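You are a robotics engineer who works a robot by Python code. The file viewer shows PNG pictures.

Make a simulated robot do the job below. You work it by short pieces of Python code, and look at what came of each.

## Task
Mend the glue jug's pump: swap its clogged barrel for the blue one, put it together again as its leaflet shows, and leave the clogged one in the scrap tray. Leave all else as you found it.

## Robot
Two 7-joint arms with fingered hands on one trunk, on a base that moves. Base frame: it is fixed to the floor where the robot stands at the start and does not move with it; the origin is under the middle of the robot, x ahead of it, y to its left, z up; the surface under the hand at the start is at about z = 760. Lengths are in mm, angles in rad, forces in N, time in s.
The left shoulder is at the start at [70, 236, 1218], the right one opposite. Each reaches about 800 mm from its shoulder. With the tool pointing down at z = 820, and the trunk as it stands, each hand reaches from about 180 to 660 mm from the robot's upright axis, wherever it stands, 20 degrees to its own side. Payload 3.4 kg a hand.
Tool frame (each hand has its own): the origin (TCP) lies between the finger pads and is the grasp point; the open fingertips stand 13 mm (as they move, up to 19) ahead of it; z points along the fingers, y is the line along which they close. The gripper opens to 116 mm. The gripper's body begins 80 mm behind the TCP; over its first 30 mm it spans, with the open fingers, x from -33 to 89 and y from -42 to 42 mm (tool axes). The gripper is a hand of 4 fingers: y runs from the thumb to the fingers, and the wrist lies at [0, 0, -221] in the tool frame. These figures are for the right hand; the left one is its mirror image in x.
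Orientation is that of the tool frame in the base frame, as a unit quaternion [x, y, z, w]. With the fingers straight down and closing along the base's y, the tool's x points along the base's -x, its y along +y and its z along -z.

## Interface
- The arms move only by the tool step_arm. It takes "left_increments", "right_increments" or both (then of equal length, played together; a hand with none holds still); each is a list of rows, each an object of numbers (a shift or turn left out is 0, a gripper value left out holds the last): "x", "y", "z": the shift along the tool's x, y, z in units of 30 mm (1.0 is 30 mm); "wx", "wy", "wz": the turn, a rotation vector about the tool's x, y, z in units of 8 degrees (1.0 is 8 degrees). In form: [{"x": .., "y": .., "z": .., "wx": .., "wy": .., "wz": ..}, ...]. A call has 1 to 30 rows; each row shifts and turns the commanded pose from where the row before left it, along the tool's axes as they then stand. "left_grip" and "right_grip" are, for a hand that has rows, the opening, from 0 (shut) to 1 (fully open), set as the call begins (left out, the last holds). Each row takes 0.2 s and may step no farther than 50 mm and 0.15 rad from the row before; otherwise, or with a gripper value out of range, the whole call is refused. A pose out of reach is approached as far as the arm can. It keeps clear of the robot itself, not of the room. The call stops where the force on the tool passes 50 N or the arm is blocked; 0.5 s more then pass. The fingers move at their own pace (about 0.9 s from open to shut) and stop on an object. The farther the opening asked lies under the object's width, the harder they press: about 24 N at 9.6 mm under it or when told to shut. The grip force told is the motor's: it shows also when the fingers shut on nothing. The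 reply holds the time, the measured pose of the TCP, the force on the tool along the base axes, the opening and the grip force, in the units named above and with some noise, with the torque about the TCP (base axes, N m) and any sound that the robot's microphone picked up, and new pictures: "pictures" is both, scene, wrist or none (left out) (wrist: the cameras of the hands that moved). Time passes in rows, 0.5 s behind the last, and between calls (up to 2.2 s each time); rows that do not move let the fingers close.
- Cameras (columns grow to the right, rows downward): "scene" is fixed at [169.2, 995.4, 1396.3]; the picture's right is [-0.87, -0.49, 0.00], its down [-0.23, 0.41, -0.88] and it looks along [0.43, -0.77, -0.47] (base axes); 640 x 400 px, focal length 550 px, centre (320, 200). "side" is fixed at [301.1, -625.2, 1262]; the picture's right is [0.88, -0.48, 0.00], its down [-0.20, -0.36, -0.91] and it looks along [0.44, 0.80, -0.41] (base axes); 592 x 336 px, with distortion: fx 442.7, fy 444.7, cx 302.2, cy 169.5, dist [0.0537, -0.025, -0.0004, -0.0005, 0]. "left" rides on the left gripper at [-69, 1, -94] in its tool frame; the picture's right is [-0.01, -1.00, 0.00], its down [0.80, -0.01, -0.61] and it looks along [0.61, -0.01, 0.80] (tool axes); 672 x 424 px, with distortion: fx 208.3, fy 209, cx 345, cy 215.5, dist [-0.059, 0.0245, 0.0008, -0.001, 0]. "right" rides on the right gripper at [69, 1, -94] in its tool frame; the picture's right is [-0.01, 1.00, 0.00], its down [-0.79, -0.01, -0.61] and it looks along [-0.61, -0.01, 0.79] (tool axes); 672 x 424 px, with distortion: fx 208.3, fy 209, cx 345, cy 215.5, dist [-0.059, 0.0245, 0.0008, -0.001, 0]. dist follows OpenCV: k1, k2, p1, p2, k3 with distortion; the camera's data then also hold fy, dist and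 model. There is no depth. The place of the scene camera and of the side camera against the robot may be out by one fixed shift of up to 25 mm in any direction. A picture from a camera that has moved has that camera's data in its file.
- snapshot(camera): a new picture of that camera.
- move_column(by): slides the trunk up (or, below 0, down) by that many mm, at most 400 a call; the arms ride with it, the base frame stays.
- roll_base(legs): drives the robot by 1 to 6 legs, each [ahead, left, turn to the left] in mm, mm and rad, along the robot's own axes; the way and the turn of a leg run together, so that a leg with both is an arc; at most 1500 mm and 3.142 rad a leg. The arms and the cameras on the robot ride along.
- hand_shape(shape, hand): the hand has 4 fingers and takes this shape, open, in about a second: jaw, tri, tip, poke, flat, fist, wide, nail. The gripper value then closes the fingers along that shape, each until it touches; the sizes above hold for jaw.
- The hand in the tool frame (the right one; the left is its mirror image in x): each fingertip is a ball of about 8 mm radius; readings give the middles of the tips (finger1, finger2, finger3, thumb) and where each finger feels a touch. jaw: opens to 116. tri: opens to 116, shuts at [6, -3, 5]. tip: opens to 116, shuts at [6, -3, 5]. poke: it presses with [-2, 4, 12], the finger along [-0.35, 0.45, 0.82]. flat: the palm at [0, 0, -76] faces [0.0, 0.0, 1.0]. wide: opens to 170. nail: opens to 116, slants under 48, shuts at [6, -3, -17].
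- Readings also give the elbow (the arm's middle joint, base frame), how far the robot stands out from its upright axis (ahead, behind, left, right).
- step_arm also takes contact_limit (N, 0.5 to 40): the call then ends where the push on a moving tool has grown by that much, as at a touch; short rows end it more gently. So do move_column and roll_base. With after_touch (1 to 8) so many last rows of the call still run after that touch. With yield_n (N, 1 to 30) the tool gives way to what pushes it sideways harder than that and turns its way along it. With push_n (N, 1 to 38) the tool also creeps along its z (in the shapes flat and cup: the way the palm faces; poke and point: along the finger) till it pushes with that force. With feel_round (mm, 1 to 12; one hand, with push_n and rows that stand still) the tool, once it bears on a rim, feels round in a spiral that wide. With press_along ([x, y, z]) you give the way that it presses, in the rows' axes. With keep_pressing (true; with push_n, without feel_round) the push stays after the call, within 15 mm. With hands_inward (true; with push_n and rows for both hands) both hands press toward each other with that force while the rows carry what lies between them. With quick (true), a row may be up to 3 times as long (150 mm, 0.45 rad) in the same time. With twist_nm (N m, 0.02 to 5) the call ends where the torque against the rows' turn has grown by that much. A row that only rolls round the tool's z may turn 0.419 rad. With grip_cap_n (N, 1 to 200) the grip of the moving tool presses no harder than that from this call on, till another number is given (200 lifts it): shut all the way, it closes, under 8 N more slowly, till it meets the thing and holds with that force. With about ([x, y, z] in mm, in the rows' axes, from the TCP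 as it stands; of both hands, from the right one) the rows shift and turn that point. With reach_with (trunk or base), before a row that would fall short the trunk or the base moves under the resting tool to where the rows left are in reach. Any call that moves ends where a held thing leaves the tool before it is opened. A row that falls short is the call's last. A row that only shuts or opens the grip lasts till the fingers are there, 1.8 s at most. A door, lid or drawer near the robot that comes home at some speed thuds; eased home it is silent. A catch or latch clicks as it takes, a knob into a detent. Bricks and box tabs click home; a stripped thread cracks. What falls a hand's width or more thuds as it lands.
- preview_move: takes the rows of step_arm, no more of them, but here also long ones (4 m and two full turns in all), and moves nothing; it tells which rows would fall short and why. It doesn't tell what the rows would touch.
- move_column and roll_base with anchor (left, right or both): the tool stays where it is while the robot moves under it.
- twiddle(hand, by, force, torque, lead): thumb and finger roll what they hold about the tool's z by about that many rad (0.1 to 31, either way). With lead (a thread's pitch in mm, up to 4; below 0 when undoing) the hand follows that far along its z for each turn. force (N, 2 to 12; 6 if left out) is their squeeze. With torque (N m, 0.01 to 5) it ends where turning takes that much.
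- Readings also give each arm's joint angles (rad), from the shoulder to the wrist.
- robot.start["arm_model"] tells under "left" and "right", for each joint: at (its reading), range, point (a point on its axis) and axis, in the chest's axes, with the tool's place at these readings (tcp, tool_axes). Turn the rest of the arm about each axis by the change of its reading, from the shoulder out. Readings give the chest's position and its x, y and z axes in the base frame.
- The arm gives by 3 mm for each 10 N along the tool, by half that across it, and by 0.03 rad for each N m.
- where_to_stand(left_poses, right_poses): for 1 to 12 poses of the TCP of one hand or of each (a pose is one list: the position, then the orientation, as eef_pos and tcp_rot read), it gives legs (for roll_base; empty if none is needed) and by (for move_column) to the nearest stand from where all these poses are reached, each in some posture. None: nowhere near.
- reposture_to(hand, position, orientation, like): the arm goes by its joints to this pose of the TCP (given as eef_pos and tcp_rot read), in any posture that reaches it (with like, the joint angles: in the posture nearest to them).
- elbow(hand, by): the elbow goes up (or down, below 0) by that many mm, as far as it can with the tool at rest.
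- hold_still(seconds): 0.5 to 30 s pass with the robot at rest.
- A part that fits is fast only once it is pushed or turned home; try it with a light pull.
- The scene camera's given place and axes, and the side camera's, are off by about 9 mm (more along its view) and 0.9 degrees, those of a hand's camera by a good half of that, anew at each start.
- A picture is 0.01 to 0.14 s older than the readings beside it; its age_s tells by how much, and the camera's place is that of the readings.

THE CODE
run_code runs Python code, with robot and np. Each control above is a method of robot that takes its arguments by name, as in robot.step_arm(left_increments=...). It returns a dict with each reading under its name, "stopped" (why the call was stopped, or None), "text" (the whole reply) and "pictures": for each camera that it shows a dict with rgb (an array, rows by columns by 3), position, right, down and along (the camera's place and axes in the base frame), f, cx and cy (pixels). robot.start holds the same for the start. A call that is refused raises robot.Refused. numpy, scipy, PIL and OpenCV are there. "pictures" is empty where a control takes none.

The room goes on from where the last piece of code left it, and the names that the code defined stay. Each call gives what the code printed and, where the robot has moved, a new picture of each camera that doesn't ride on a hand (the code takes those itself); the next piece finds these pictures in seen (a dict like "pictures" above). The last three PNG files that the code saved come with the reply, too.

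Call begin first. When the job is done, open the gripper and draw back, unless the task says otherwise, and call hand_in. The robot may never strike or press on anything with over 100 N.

Request:
begin()

```text
The code runs in /workdir/runs/start0.
t: 0.0
left_eef_pos: [446.2, 204.7, 1118.4]
left_tcp_rot: [0.0, 1.0, -0.001, -0.001]
left_wrist_force: [0.5, -0.4, 0.0]
left_ft_torque: [-0.03, 0.02, -0.03]
left_opening: 115.8
left_finger_force: 0.1
left_shape: jaw
left_fingertips: [[-18.3, 66.6, 5.0], [19.1, 65.5, 5.2], [19.1, -65.9, 4.9], [-19.8, -66.4, 5.1]]
left_joint angles: [1.457, 0.834, -1.049, 1.852, -1.524, 2.011, -0.562]
left_elbow: [271.8, 423.5, 1208.4]
right_eef_pos: [498.7, -175.1, 1133.4]
right_tcp_rot: [-0.001, 1.0, 0.0, -0.001]
right_wrist_force: [-0.4, 0.6, -0.9]
right_ft_torque: [0.03, 0.0, -0.03]
right_opening: 116.0
right_finger_force: 0.1
right_shape: jaw
right_fingertips: [[19.0, 65.9, 4.9], [-19.5, 66.2, 5.1], [-19.1, -66.2, 5.1], [19.3, -65.6, 5.1]]
right_joint angles: [1.55, 0.635, -1.117, 1.566, -1.593, 2.012, 2.492]
right_elbow: [308.7, -377.6, 1222.9]
trunk travel left (down, up): [-725.0, 215.0]
robot x, y, heading: [-1.6, 3.2, 0.002]
stands out: [548.0, 263.0, 497.0, 453.0]
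chest position: [4.9, 0.2, 1219.8]
chest axes: [[1.0, 0.0, -0.0031], [0.0, 1.0, -0.0002], [0.0031, 0.0002, 1.0]]
at 0 s; pictures: scene, side
```

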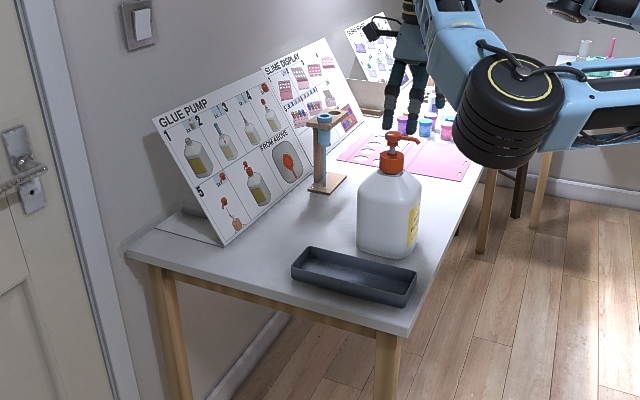

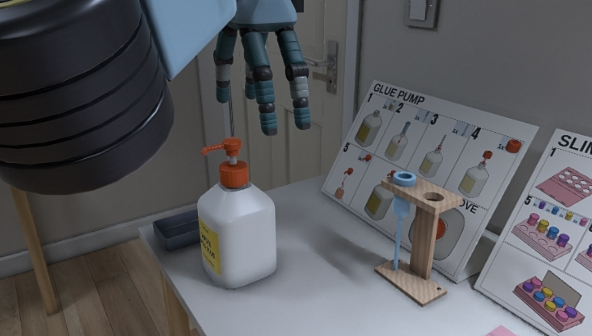

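```python
from PIL import Image
import cv2, json
print(robot.start.keys())
def save(p,name,scale=2,crop=None):
    im=Image.fromarray(np.asarray(p['rgb']).astype(np.uint8))
    if crop: im=im.crop(crop)
    im=im.resize((int(im.width*scale),int(im.height*scale)),Image.LANCZOS)
    im.save(name)
r=robot.snapshot(camera='left'); pl=r['pictures']['left']; save(pl,'l.png')
print({k:v for k,v in pl.items() if k!='rgb'})
r=robot.snapshot(camera='right'); pr=r['pictures']['right']; save(pr,'r.png')
print({k:v for k,v in pr.items() if k!='rgb'})
r=robot.snapshot(camera='scene'); ps=r['pictures']['scene']; save(ps,'s.png',5,(140,70,440,270))
print({k:v for k,v in ps.items() if k!='rgb'})
print(robot.start['arm_model'])
```

```text
dict_keys(['stopped', 'text', 't', 'left_eef_pos', 'left_tcp_rot', 'left_wrist_force', 'left_ft_torque', 'left_opening', 'left_finger_force', 'left_shape', 'left_fingertips', 'left_joint angles', 'left_elbow', 'right_eef_pos', 'right_tcp_rot', 'right_wrist_force', 'right_ft_torque', 'right_opening', 'right_finger_force', 'right_shape', 'right_fingertips', 'right_joint angles', 'right_elbow', 'trunk travel left (down, up)', 'robot x, y, heading', 'stands out', 'chest position', 'chest axes', 'pictures', 'arm_model'])
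{'position': array([ 513.6,  205.5, 1212.2]), 'right': array([ 8.1e-03, -1.0e+00, -1.0e-04]), 'down': array([-0.7941, -0.0065,  0.6078]), 'along': array([-0.6078, -0.0049, -0.794 ]), 'f': 208.3, 'cx': 345.0, 'cy': 215.5, 'fy': 209.0, 'dist': array([-0.059 ,  0.0245,  0.0008, -0.001 ,  0.    ]), 'model': 'radial', 'age_s': 0.046}
{'position': array([ 428.5, -174.1, 1226.7]), 'right': array([ 9.7e-03,  1.0e+00, -8.0e-04]), 'down': array([ 0.7956, -0.0072,  0.6058]), 'along': array([ 0.6057, -0.0066, -0.7957]), 'f': 208.3, 'cx': 345.0, 'cy': 215.5, 'fy': 209.0, 'dist': array([-0.059 ,  0.0245,  0.0008, -0.001 ,  0.    ]), 'model': 'radial', 'age_s': 0.044}
{'position': array([ 169.2,  995.4, 1396.3]), 'right': array([-0.8734, -0.4871,  0.    ]), 'down': array([-0.2283,  0.4093, -0.8834]), 'along': array([ 0.4303, -0.7715, -0.4687]), 'f': 549.5, 'cx': 320.0, 'cy': 200.0, 'age_s': 0.086}
{'left': {'at': [1.45805, 0.83374, -1.04947, 1.85179, -1.52332, 2.01097, -0.56252], 'range': [[-1.15192, 2.96706], [-0.40143, 2.56563], [-2.56563, 2.56563], [0.03491, 2.51327], [-2.86234, 2.86234], [-2.00713, 2.00713], [-3.00197, 3.00197]], 'point': [[66.3, 169.0, 0.3], [66.3, 235.9, 0.3], [121.1, 296.6, -5.7], [268.8, 421.7, -7.6], [339.4, 363.1, 35.4], [438.5, 205.1, 123.8], [438.8, 205.1, 68.8]], 'axis': [[0.0, -1.0, -0.0002], [0.1094, -0.0002, 0.994], [-0.6681, -0.7404, 0.0734], [0.2716, -0.3346, -0.9024], [-0.4803, 0.7654, -0.4284], [0.8459, 0.5333, 0.0044], [-0.0051, -0.0002, 1.0]], 'slides': [False, False, False, False, False, False, False], 'tcp': [439.6, 205.2, -97.6], 'tool_axes': [[-1.0, 0.0, -0.0051], [0.0, 1.0, 0.0002], [0.0051, 0.0002, -1.0]]}, 'right': {'at': [1.55038, 0.6346, -1.11649, 1.56539, -1.59314, 2.01167, 2.4925], 'range': [[-1.15192, 2.96706], [-0.40143, 2.56563], [-2.56563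, 2.56563], [0.03491, 2.51327], [-2.86234, 2.86234], [-2.00713, 2.00713], [-3.00197, 3.00197]], 'point': [[66.3, -169.4, 0.3], [66.3, -236.3, 0.3], [132.3, -285.0, -0.9], [302.0, -377.7, 8.7], [377.9, -324.9, 50.0], [490.2, -176.2, 138.6], [490.5, -176.2, 83.6]], 'axis': [[0.0, -1.0, -0.0002], [-0.0173, 0.0002, -0.9999], [0.8052, -0.5929, -0.014], [-0.2446, -0.3535, 0.9029], [0.5446, 0.7204, 0.4296], [-0.7966, 0.6045, -0.0039], [0.005, 0.0002, -1.0]], 'slides': [False, False, False, False, False, False, False], 'tcp': [491.3, -176.2, -82.8], 'tool_axes': [[-1.0, 0.0001, -0.005], [0.0001, 1.0, 0.0002], [0.005, 0.0002, -1.0]]}}
at 0 s; pictures: l.png, r.png, s.png
```

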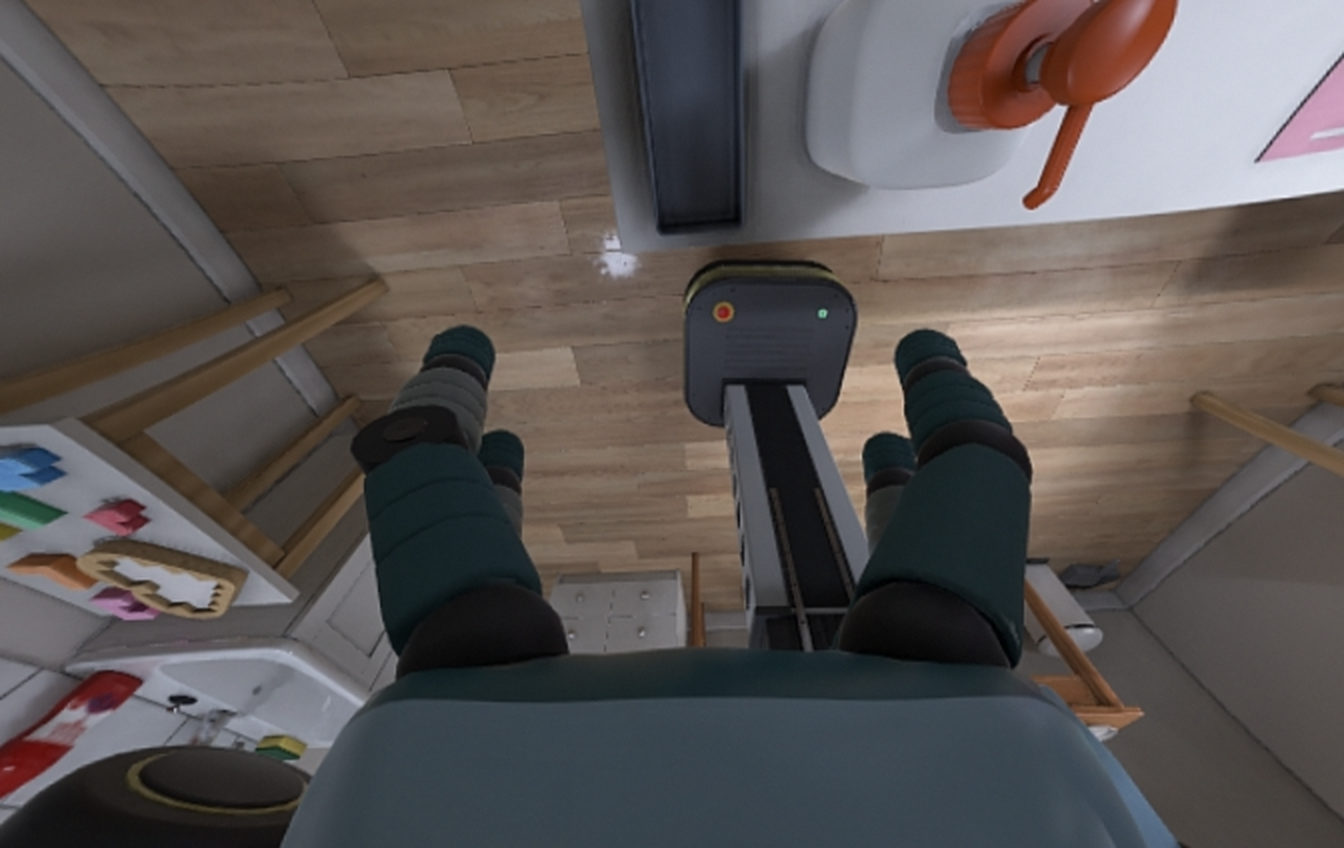

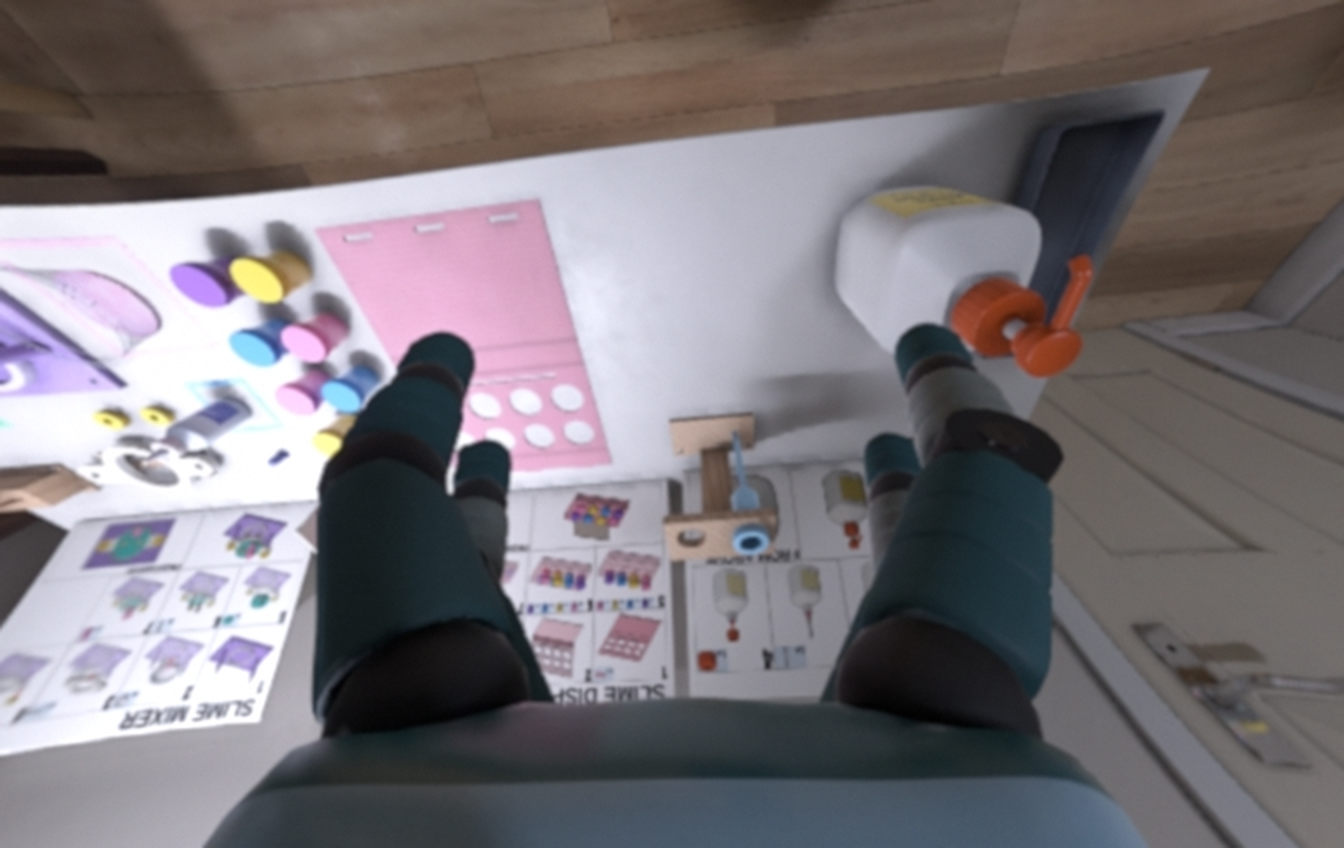

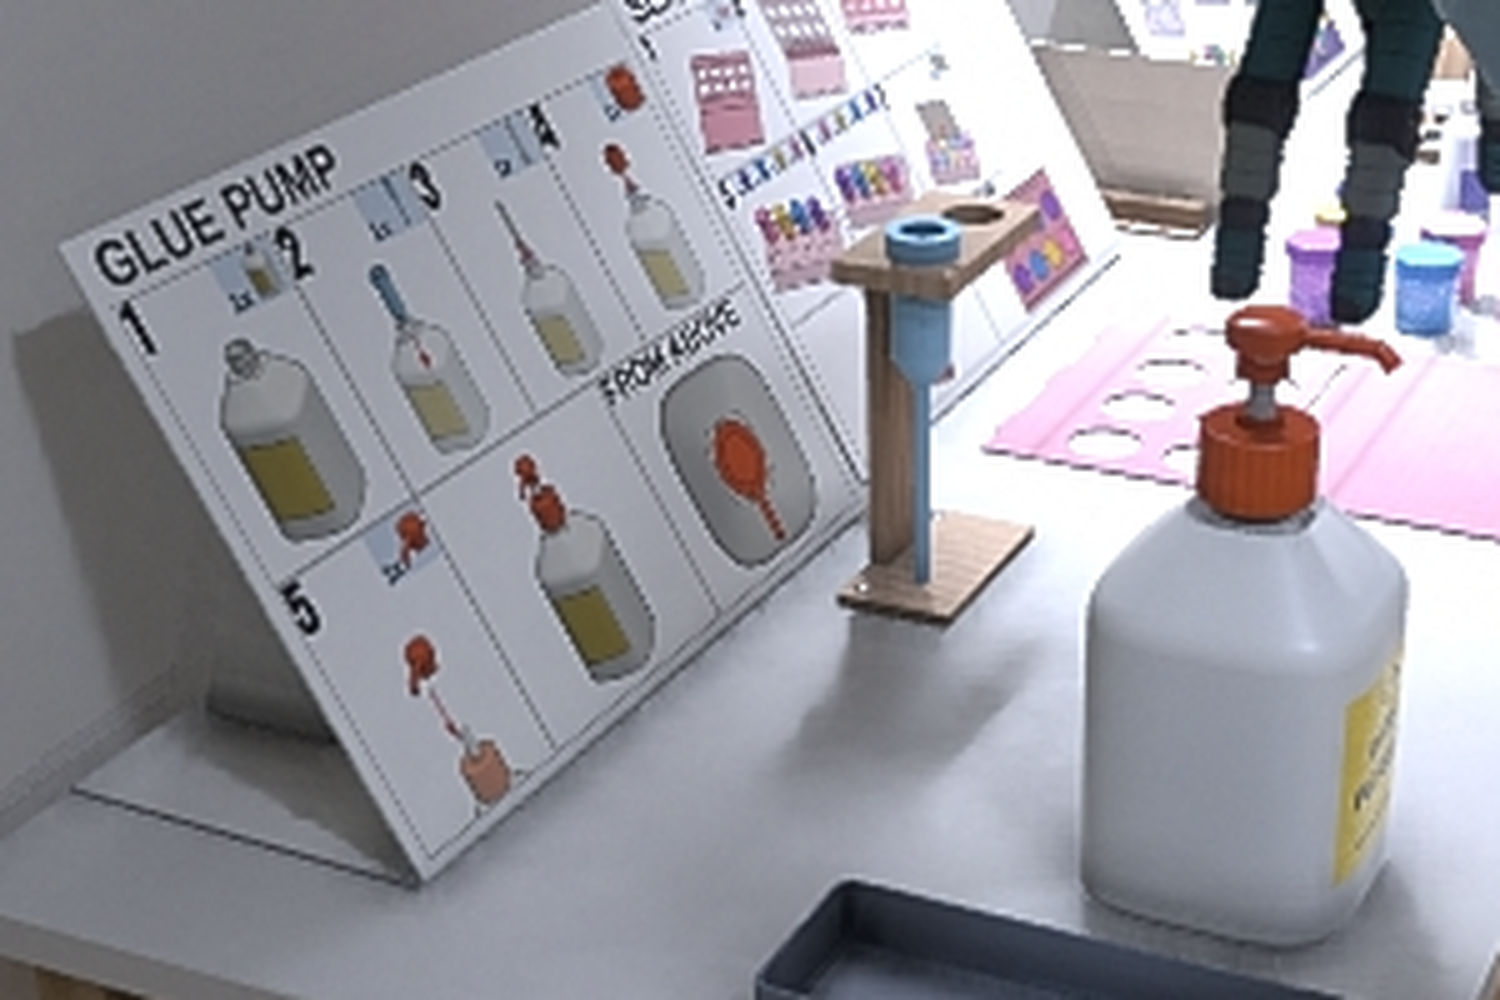

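```python
from scipy.spatial.transform import Rotation as R
np.set_printoptions(precision=1,suppress=True,linewidth=160)
r=robot.snapshot(camera='side'); pd=r['pictures']['side']; save(pd,'d.png',5,(310,70,550,290)); save(pd,'d2.png',6,(130,120,310,300))
print({k:v for k,v in pd.items() if k!='rgb'})
def Kd(p):
    K=np.array([[p['f'],0,p['cx']],[0,p.get('fy',p['f']),p['cy']],[0,0,1.]])
    d=np.array(p.get('dist',np.zeros(5)),float)
    return K,d
def ray(p,u,v):
    K,d=Kd(p)
    n=cv2.undistortPointsIter(np.array([[[u,v]]],float),K,d,None,None,(cv2.TERM_CRITERIA_COUNT|cv2.TERM_CRITERIA_EPS,50,1e-9))[0,0]
    w=n[0]*np.array(p['right'])+n[1]*np.array(p['down'])+np.array(p['along'])
    return np.array(p['position'],float),w/np.linalg.norm(w)
def proj(p,X):
    K,d=Kd(p)
    X=np.atleast_2d(np.array(X,float))-np.array(p['position'])
    C=np.stack([X@np.array(p['right']),X@np.array(p['down']),X@np.array(p['along'])],1)
    return cv2.projectPoints(C,np.zeros(3),np.zeros(3),K,d)[0][:,0]
def tri(*obs):
    A=np.zeros((3,3));b=np.zeros(3);L=[]
    for p,u,v in obs:
        o,w=ray(p,u,v);M=np.eye(3)-np.outer(w,w);A+=M;b+=M@o;L.append((o,M))
    X=np.linalg.solve(A,b)
    return X,[round(float(np.linalg.norm(M@(X-o))),1) for o,M in L]
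def onz(p,u,v,z):
    o,w=ray(p,u,v);return o+w*(z-o[2])/w[2]
print('head top',tri((ps,140+1265/5,70+320/5),(pd,232,142),(pr,1047/2,352/2)))
print('blue top',tri((ps,140+922/5,70+232/5),(pd,404,176),(pr,750/2,540/2)))
print('nozzle',tri((ps,140+1390/5,70+362/5),(pd,203,153),(pr,1080/2,262/2),(pl,1035/2,200/2)))
print('table corner',tri((ps,410,329),(pd,138,229),(pr,1208/2,69/2),(pl,622/2,250/2)))
```

```text
{'position': array([ 301.1, -625.2, 1262. ]), 'right': array([ 0.9, -0.5,  0. ]), 'down': array([-0.2, -0.4, -0.9]), 'along': array([ 0.4,  0.8, -0.4]), 'f': 442.7, 'cx': 302.2, 'cy': 169.5, 'fy': 444.7, 'dist': array([ 0.1, -0. , -0. , -0. ,  0. ]), 'model': 'radial', 'age_s': 0.092}
head top (array([ 536.8,   39.6, 1002.5]), [2.6, 6.0, 3.5])
blue top (array([ 777.2, -116.8,  950.2]), [2.1, 5.3, 3.5])
nozzle (array([486.1,  38.7, 993.3]), [3.5, 6.2, 4.6, 1.3])
table corner (array([395.2, 275.6, 747.7]), [4.0, 7.3, 5.9, 4.3])
at 0 s; pictures: d.png, d2.png
```

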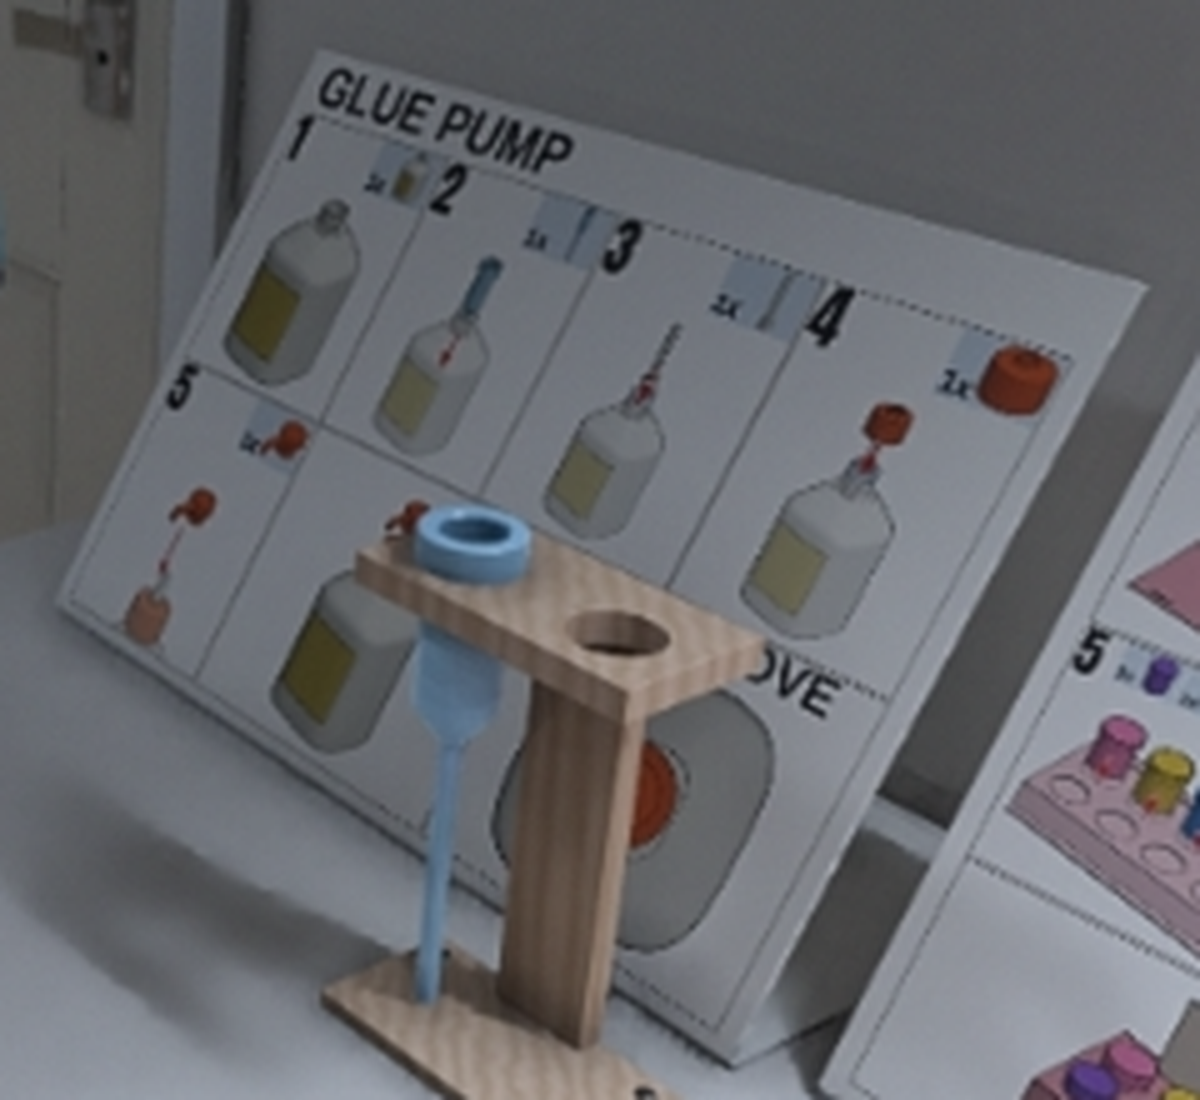

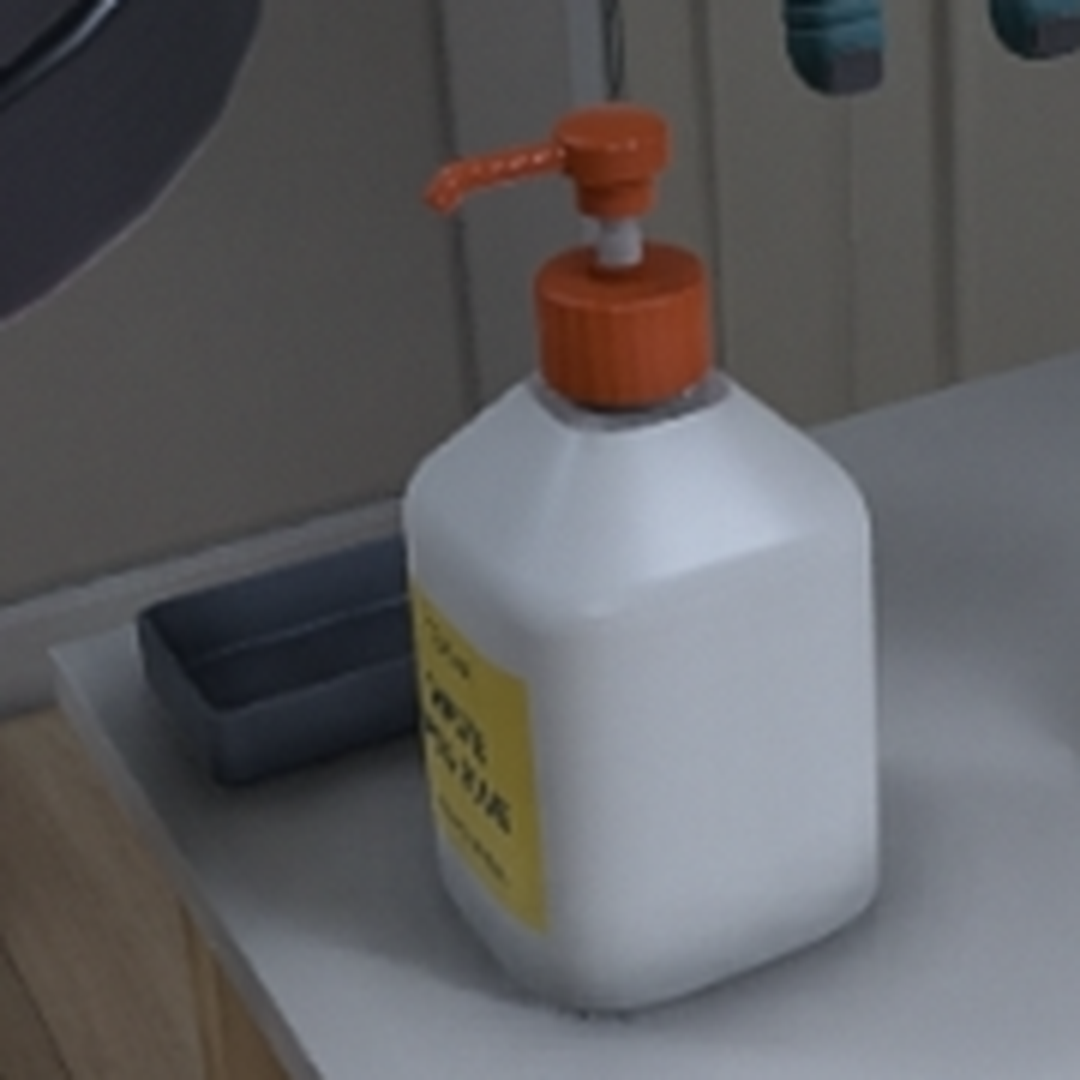

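```python
np.set_printoptions(precision=2,suppress=True,linewidth=160)
S={'r':robot.start}
def upd(r):
    S['r']=r; return r
def pose(h,r=None):
    r=r or S['r']
    return np.array(r[h+'_eef_pos'],float),R.from_quat(r[h+'_tcp_rot'])
def rep(h,r=None):
    r=r or S['r']
    p,q=pose(h,r);M=q.as_matrix()
    print(h,'t',r['t'],'pos',p,'x',M[:,0],'z',M[:,2],'F',r[h+'_wrist_force'],'T',r[h+'_ft_torque'],'open',r[h+'_opening'],'gf',r[h+'_finger_force'],'stopped',r['stopped'])
def ori(z,x=None,y=None):
    z=np.array(z,float);z/=np.linalg.norm(z)
    if x is not None:
        x=np.array(x,float);x-=z*(x@z);x/=np.linalg.norm(x);y=np.cross(z,x)
    else:
        y=np.array(y,float);y-=z*(y@z);y/=np.linalg.norm(y);x=np.cross(y,z)
    return R.from_matrix(np.stack([x,y,z],1))
def mkrows(p0,q0,p1,q1,step=25,astep=0.1,n=None):
    rv=(q0.inv()*q1).as_rotvec();d=np.array(p1,float)-p0
    if n is None: n=max(1,int(np.ceil(np.linalg.norm(d)/step)),int(np.ceil(np.linalg.norm(rv)/astep)))
    rows=[]
    for k in range(n):
        qk=q0*R.from_rotvec(rv*k/n)
        s=qk.inv().apply(d/n)/30;w=np.degrees(rv/n)/8
        rows.append(dict(x=float(s[0]),y=float(s[1]),z=float(s[2]),wx=float(w[0]),wy=float(w[1]),wz=float(w[2])))
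    return rows
def goto(h,p1=None,q1=None,step=25,astep=0.1,grip=None,quiet=False,**kw):
    p0,q0=pose(h)
    if p1 is None:p1=p0
    if q1 is None:q1=q0
    rows=mkrows(p0,q0,p1,q1,step,astep)
    for i in range(0,len(rows),30):
        a={h+'_increments':rows[i:i+30]};a.update(kw)
        if grip is not None:a[h+'_grip']=grip
        r=upd(robot.step_arm(**a))
        if r['stopped']:break
    if not quiet or r['stopped']: rep(h)
    return r
def rel(h,d,**kw):
    return goto(h,pose(h)[0]+np.array(d,float),None,**kw)
def prev(h,p1,q1=None):
    p0,q0=pose(h)
    if q1 is None:q1=q0
    rows=mkrows(p0,q0,p1,q1,n=20)
    r=robot.preview_move(**{h+'_increments':rows})
    print(r['text'] if isinstance(r,dict) and 'text' in r else r)
def snap(c,name=None,scale=2,crop=None):
    r=robot.snapshot(camera=c);p=r['pictures'][c]
    if name: save(p,name,scale,crop)
    return p
# measures
for nm,(u,v) in dict(trayFL=(402,305),trayFR=(417,283),trayBL=(291,276)).items(): print(nm,onz(ps,u,v,757))
for nm,(u,v) in dict(trayFL=(404,295),trayFR=(417,272),trayBL=(291,266),trayBR=(308,246)).items(): print(nm,'top',onz(ps,u,v,785))
print('leaflet bl',tri((ps,140+420/5,70+885/5),(pd,310+60/5,70+605/5)))
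print('leaflet tl',tri((ps,140+62/5,70+245/5),(pd,310+320/5,70+50/5)))
print('leaflet tr',tri((ps,140+610/5,70+0/5),(pd,310+1147/5,70+285/5)))
print('leaflet br',tri((ps,140+868/5,70+510/5),(pd,310+738/5,70+1065/5)))
print('hole',tri((ps,140+972/5,70+213/5),(pd,310+620/5,70+633/5),(pr,692/2,538/2)))
print('blue tip',tri((ps,140+922/5,70+580/5),(pd,310+427/5,70+998/5),(pr,736/2,434/2)))
print('collar top',tri((ps,140+1260/5,70+418/5),(pd,130+620/6,120+268/6)))
for u,v in [(622/2,250/2),(1340/2,192/2),(580/2,0)]: print('edge',onz(pl,u,v,757))
for u,v in [(1208/2,69/2),(600/2,147/2),(300/2,186/2)]: print('edge',onz(pr,u,v,757))
```

```text
trayFL [426.26 227.26 757.  ]
trayFR [425.75 150.63 757.  ]
trayBL [650.47 249.74 757.  ]
trayFL top [422.32 232.83 785.  ]
trayFR top [426.72 154.62 785.  ]
trayBL top [646.68 254.54 785.  ]
trayBR top [653.89 176.88 785.  ]
leaflet bl (array([830.18, 227.96, 752.26]), [3.9, 3.9])
leaflet tl (array([ 977.86,  237.38, 1016.51]), [4.6, 4.6])
leaflet tr (array([1002.19, -186.57, 1017.28]), [3.4, 3.4])
leaflet br (array([ 853.23, -196.96,  752.81]), [1.8, 1.8])
hole (array([ 784.26, -179.01,  939.91]), [2.6, 6.3, 5.5])
blue tip (array([ 779.09, -117.43,  762.31]), [2.4, 7.3, 7.9])
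collar top (array([534.83,  38.26, 960.21]), [4.0, 4.0])
edge [401.61 275.45 757.  ]
edge [ 455.12 -411.13  757.  ]
edge [589.44 292.09 757.  ]
edge [400.88 270.31 757.  ]
edge [ 447.26 -259.96  757.  ]
edge [ 473.95 -565.87  757.  ]
at 0 s; pictures: none, as the robot has not moved
```

```python
a=np.radians(62)
qL=ori([np.sin(a),0.0,-np.cos(a)],y=[0,1,0])
print(qL.as_matrix())
prev('left',[800,130,1060],qL)
prev('left',[800,40,1060],qL)
```

```text
[[-0.47  0.    0.88]
 [ 0.    1.    0.  ]
 [-0.88  0.   -0.47]]
every row is in reach
left fingertips at the last pose, as now bent (base frame): [[812.0, 198.0, 1075.0], [795.0, 198.0, 1042.0], [795.0, 66.0, 1041.0], [813.0, 66.0, 1075.0]]
every row is in reach
left fingertips at the last pose, as now bent (base frame): [[813.0, 108.0, 1075.0], [795.0, 108.0, 1041.0], [795.0, -24.0, 1041.0], [813.0, -24.0, 1075.0]]
at 0 s; pictures: scene, side
```

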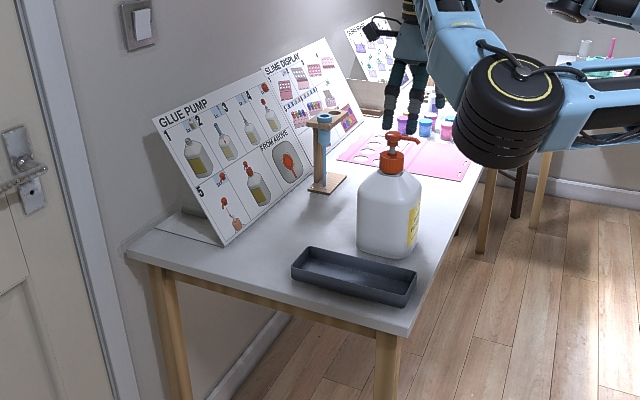

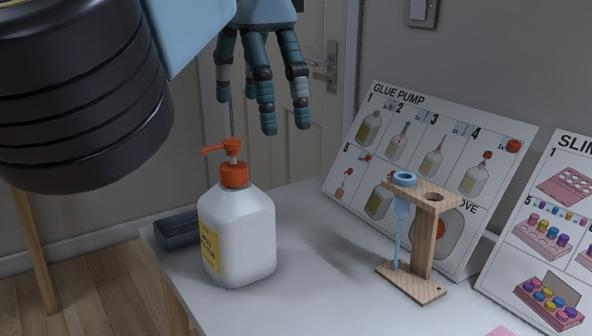

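```python
goto('left',[600,200,1118],ori([np.sin(0.6),0,-np.cos(0.6)],y=[0,1,0]))
goto('left',[800,140,1030],qL)
print(S['r']['left_elbow'],S['r']['left_joint angles'],S['r']['chest position'])
p1=snap('left','l.png',2)
```

```text
left t 2.8 pos [ 600.7  200.5 1118.6] x [-0.82  0.   -0.57] z [ 0.57  0.   -0.82] F [-0.1, 0.4, 0.1] T [0.01, -0.01, 0.0] open 115.8 gf 0.1 stopped None
left t 6.2 pos [ 798.1  140.3 1030.5] x [-0.47  0.   -0.88] z [ 0.88  0.   -0.47] F [0.1, 0.0, -0.3] T [0.03, 0.0, 0.01] open 115.8 gf 0.1 stopped None
[331.7, 287.1, 1161.6] [1.318, 0.286, -1.37, 0.899, -2.7, 0.719, -0.545] [4.3, -0.3, 1223.2]
at 6 s; pictures: scene, side, l.png
```

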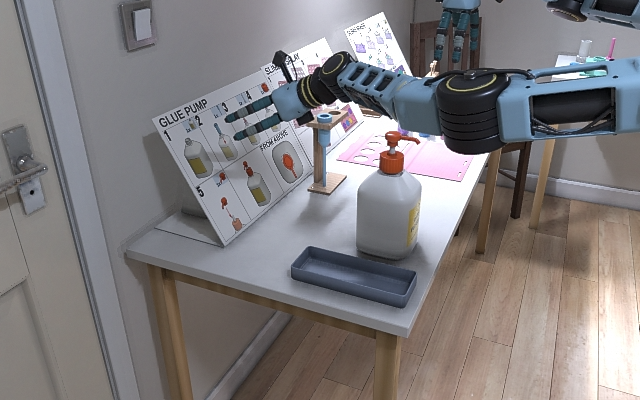

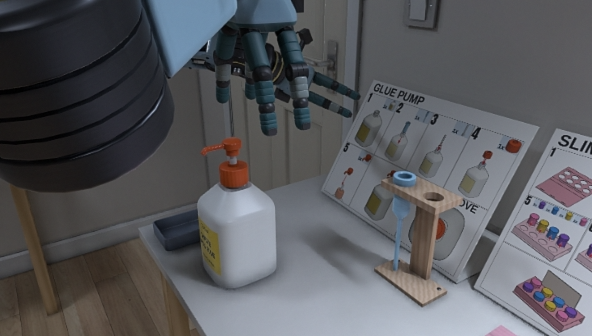

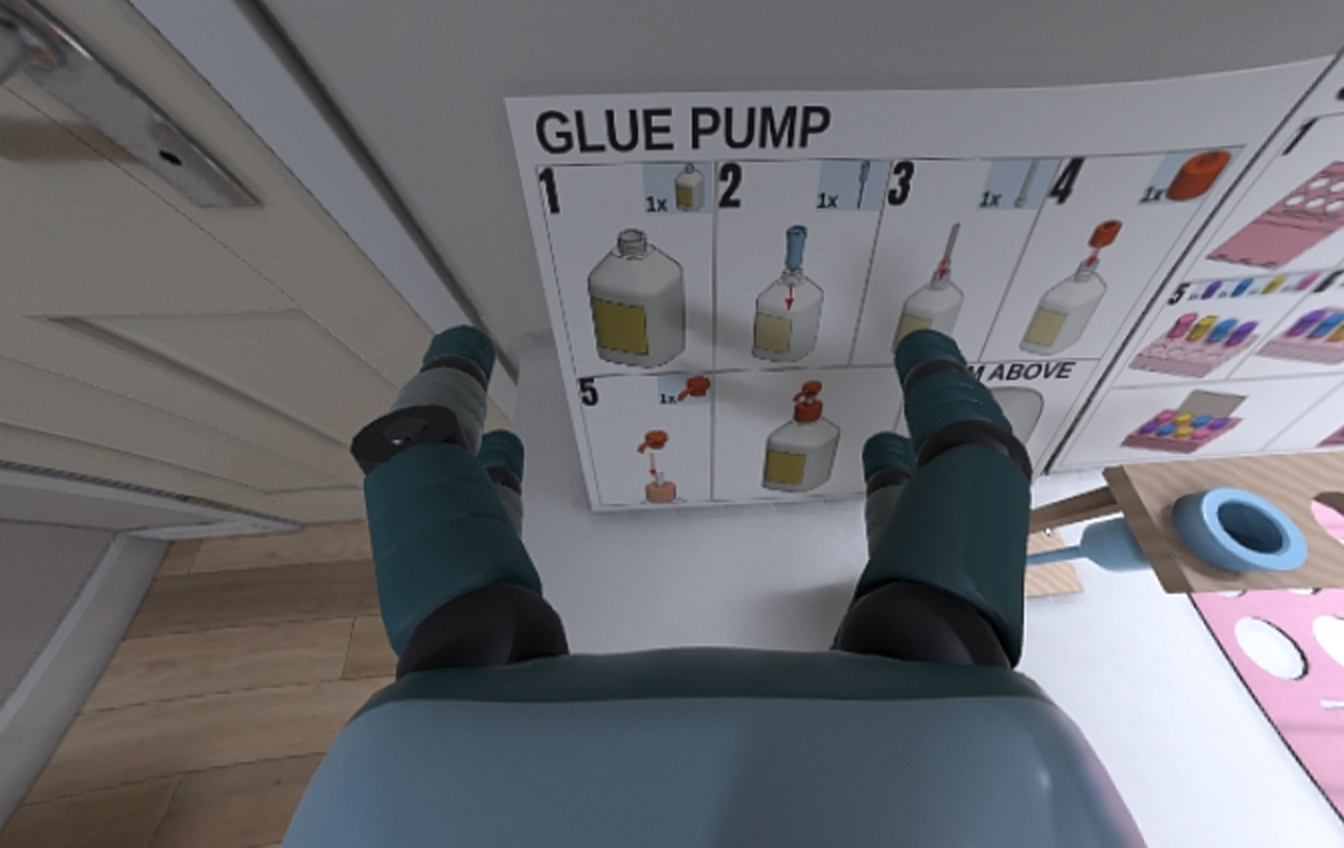

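```python
a=np.radians(50)
qL2=ori([np.sin(a),0.0,-np.cos(a)],y=[0,1,0])
prev('left',[820,10,1020],qL2)
save(p1,'l0.png',5,(250,40,560,270))
```

```text
left hand would fall short: row 11, 12, 13, 14, 15, 16, 17, 18, 19, 20 (row 11: the arm is stretched; short by 6.0 mm and 0.0 rad; no clear posture reaches the last pose from here; it does with the base 100.0 mm ahead and 0.0 to the left; with reach_with the robot looks for a place from which the rows are in reach)
left fingertips at the last pose, as now bent (base frame): [[837.0, 77.0, 1031.0], [812.0, 77.0, 1001.0], [812.0, -55.0, 1001.0], [836.0, -55.0, 1031.0]]
at 6 s; pictures: scene, side, l0.png
```

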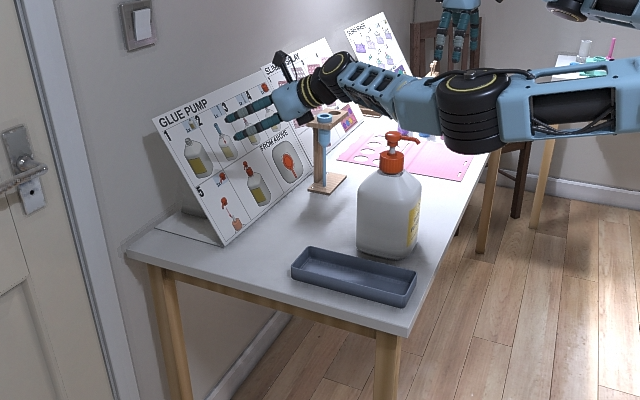

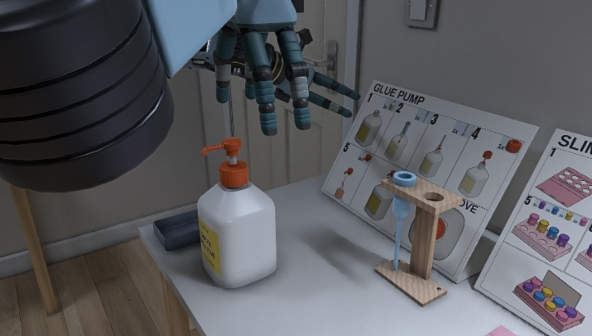

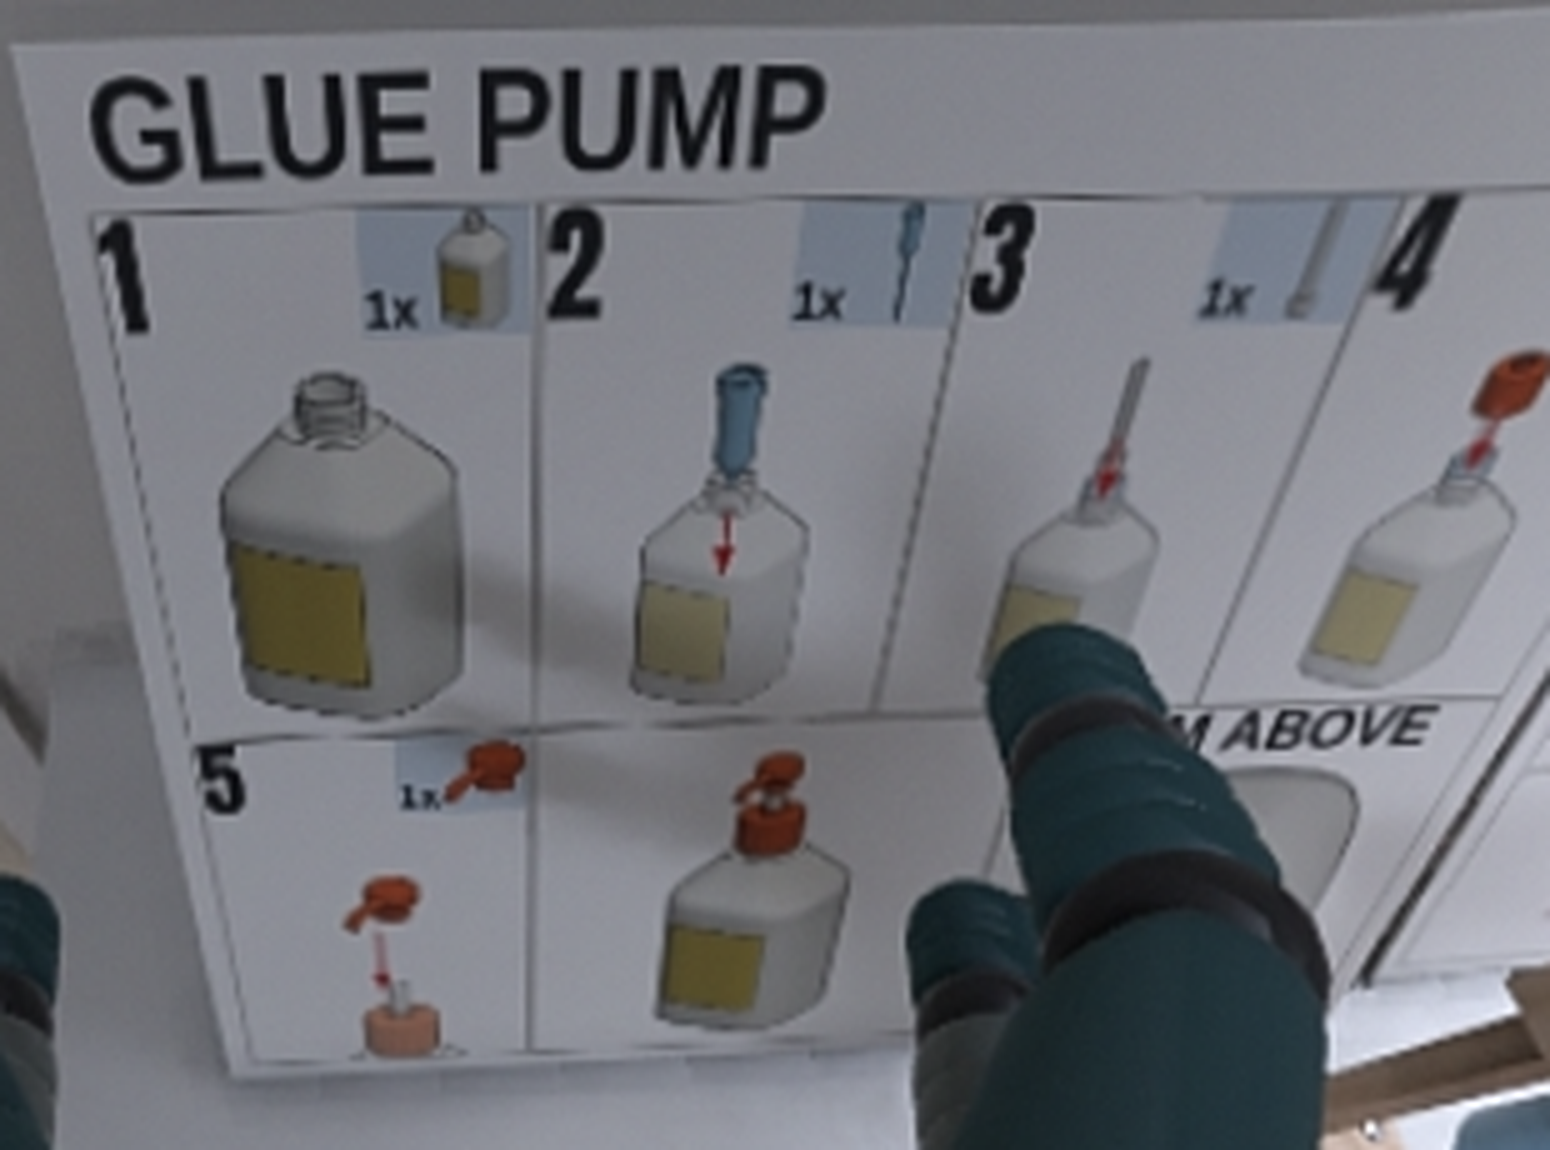

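```python
def tilt(a): 
    a=np.radians(a);return ori([np.sin(a),0.0,-np.cos(a)],y=[0,1,0])
goto('left',[680,120,1100],tilt(35))
p2=snap('left','l2.png',2)
goto('left',[520,60,1090],tilt(20))
p3=snap('left','l3.png',2)
for uv in [(690,275),(845,280),(770,260),(857,320),(685,320)]: print(onz(pl,uv[0]/2,uv[1]/2,150),onz(pl,uv[0]/2,uv[1]/2,300))
```

```text
left t 8.0 pos [ 678.1  121.  1099.4] x [-0.82  0.   -0.58] z [ 0.58 -0.01 -0.82] F [0.2, -0.4, 1.2] T [-0.01, 0.02, 0.03] open 115.8 gf 0.0 stopped None
left t 10.0 pos [ 521.    59.8 1089.6] x [-0.94 -0.   -0.34] z [ 0.34 -0.   -0.94] F [0.5, -0.4, 0.0] T [0.01, 0.03, 0.01] open 115.8 gf 0.1 stopped None
[192.9 202.8 150. ] [238.19 203.19 300.  ]
[ 186.7  -192.17  150.  ] [ 232.87 -136.01  300.  ]
[232.1    5.58 150.  ] [271.86  33.81 300.  ]
[  80.55 -249.07  150.  ] [ 141.7  -184.88  300.  ]
[ 73.65 215.3  150.  ] [135.78 213.91 300.  ]
at 10 s; pictures: scene, side, l2.png, l3.png
```

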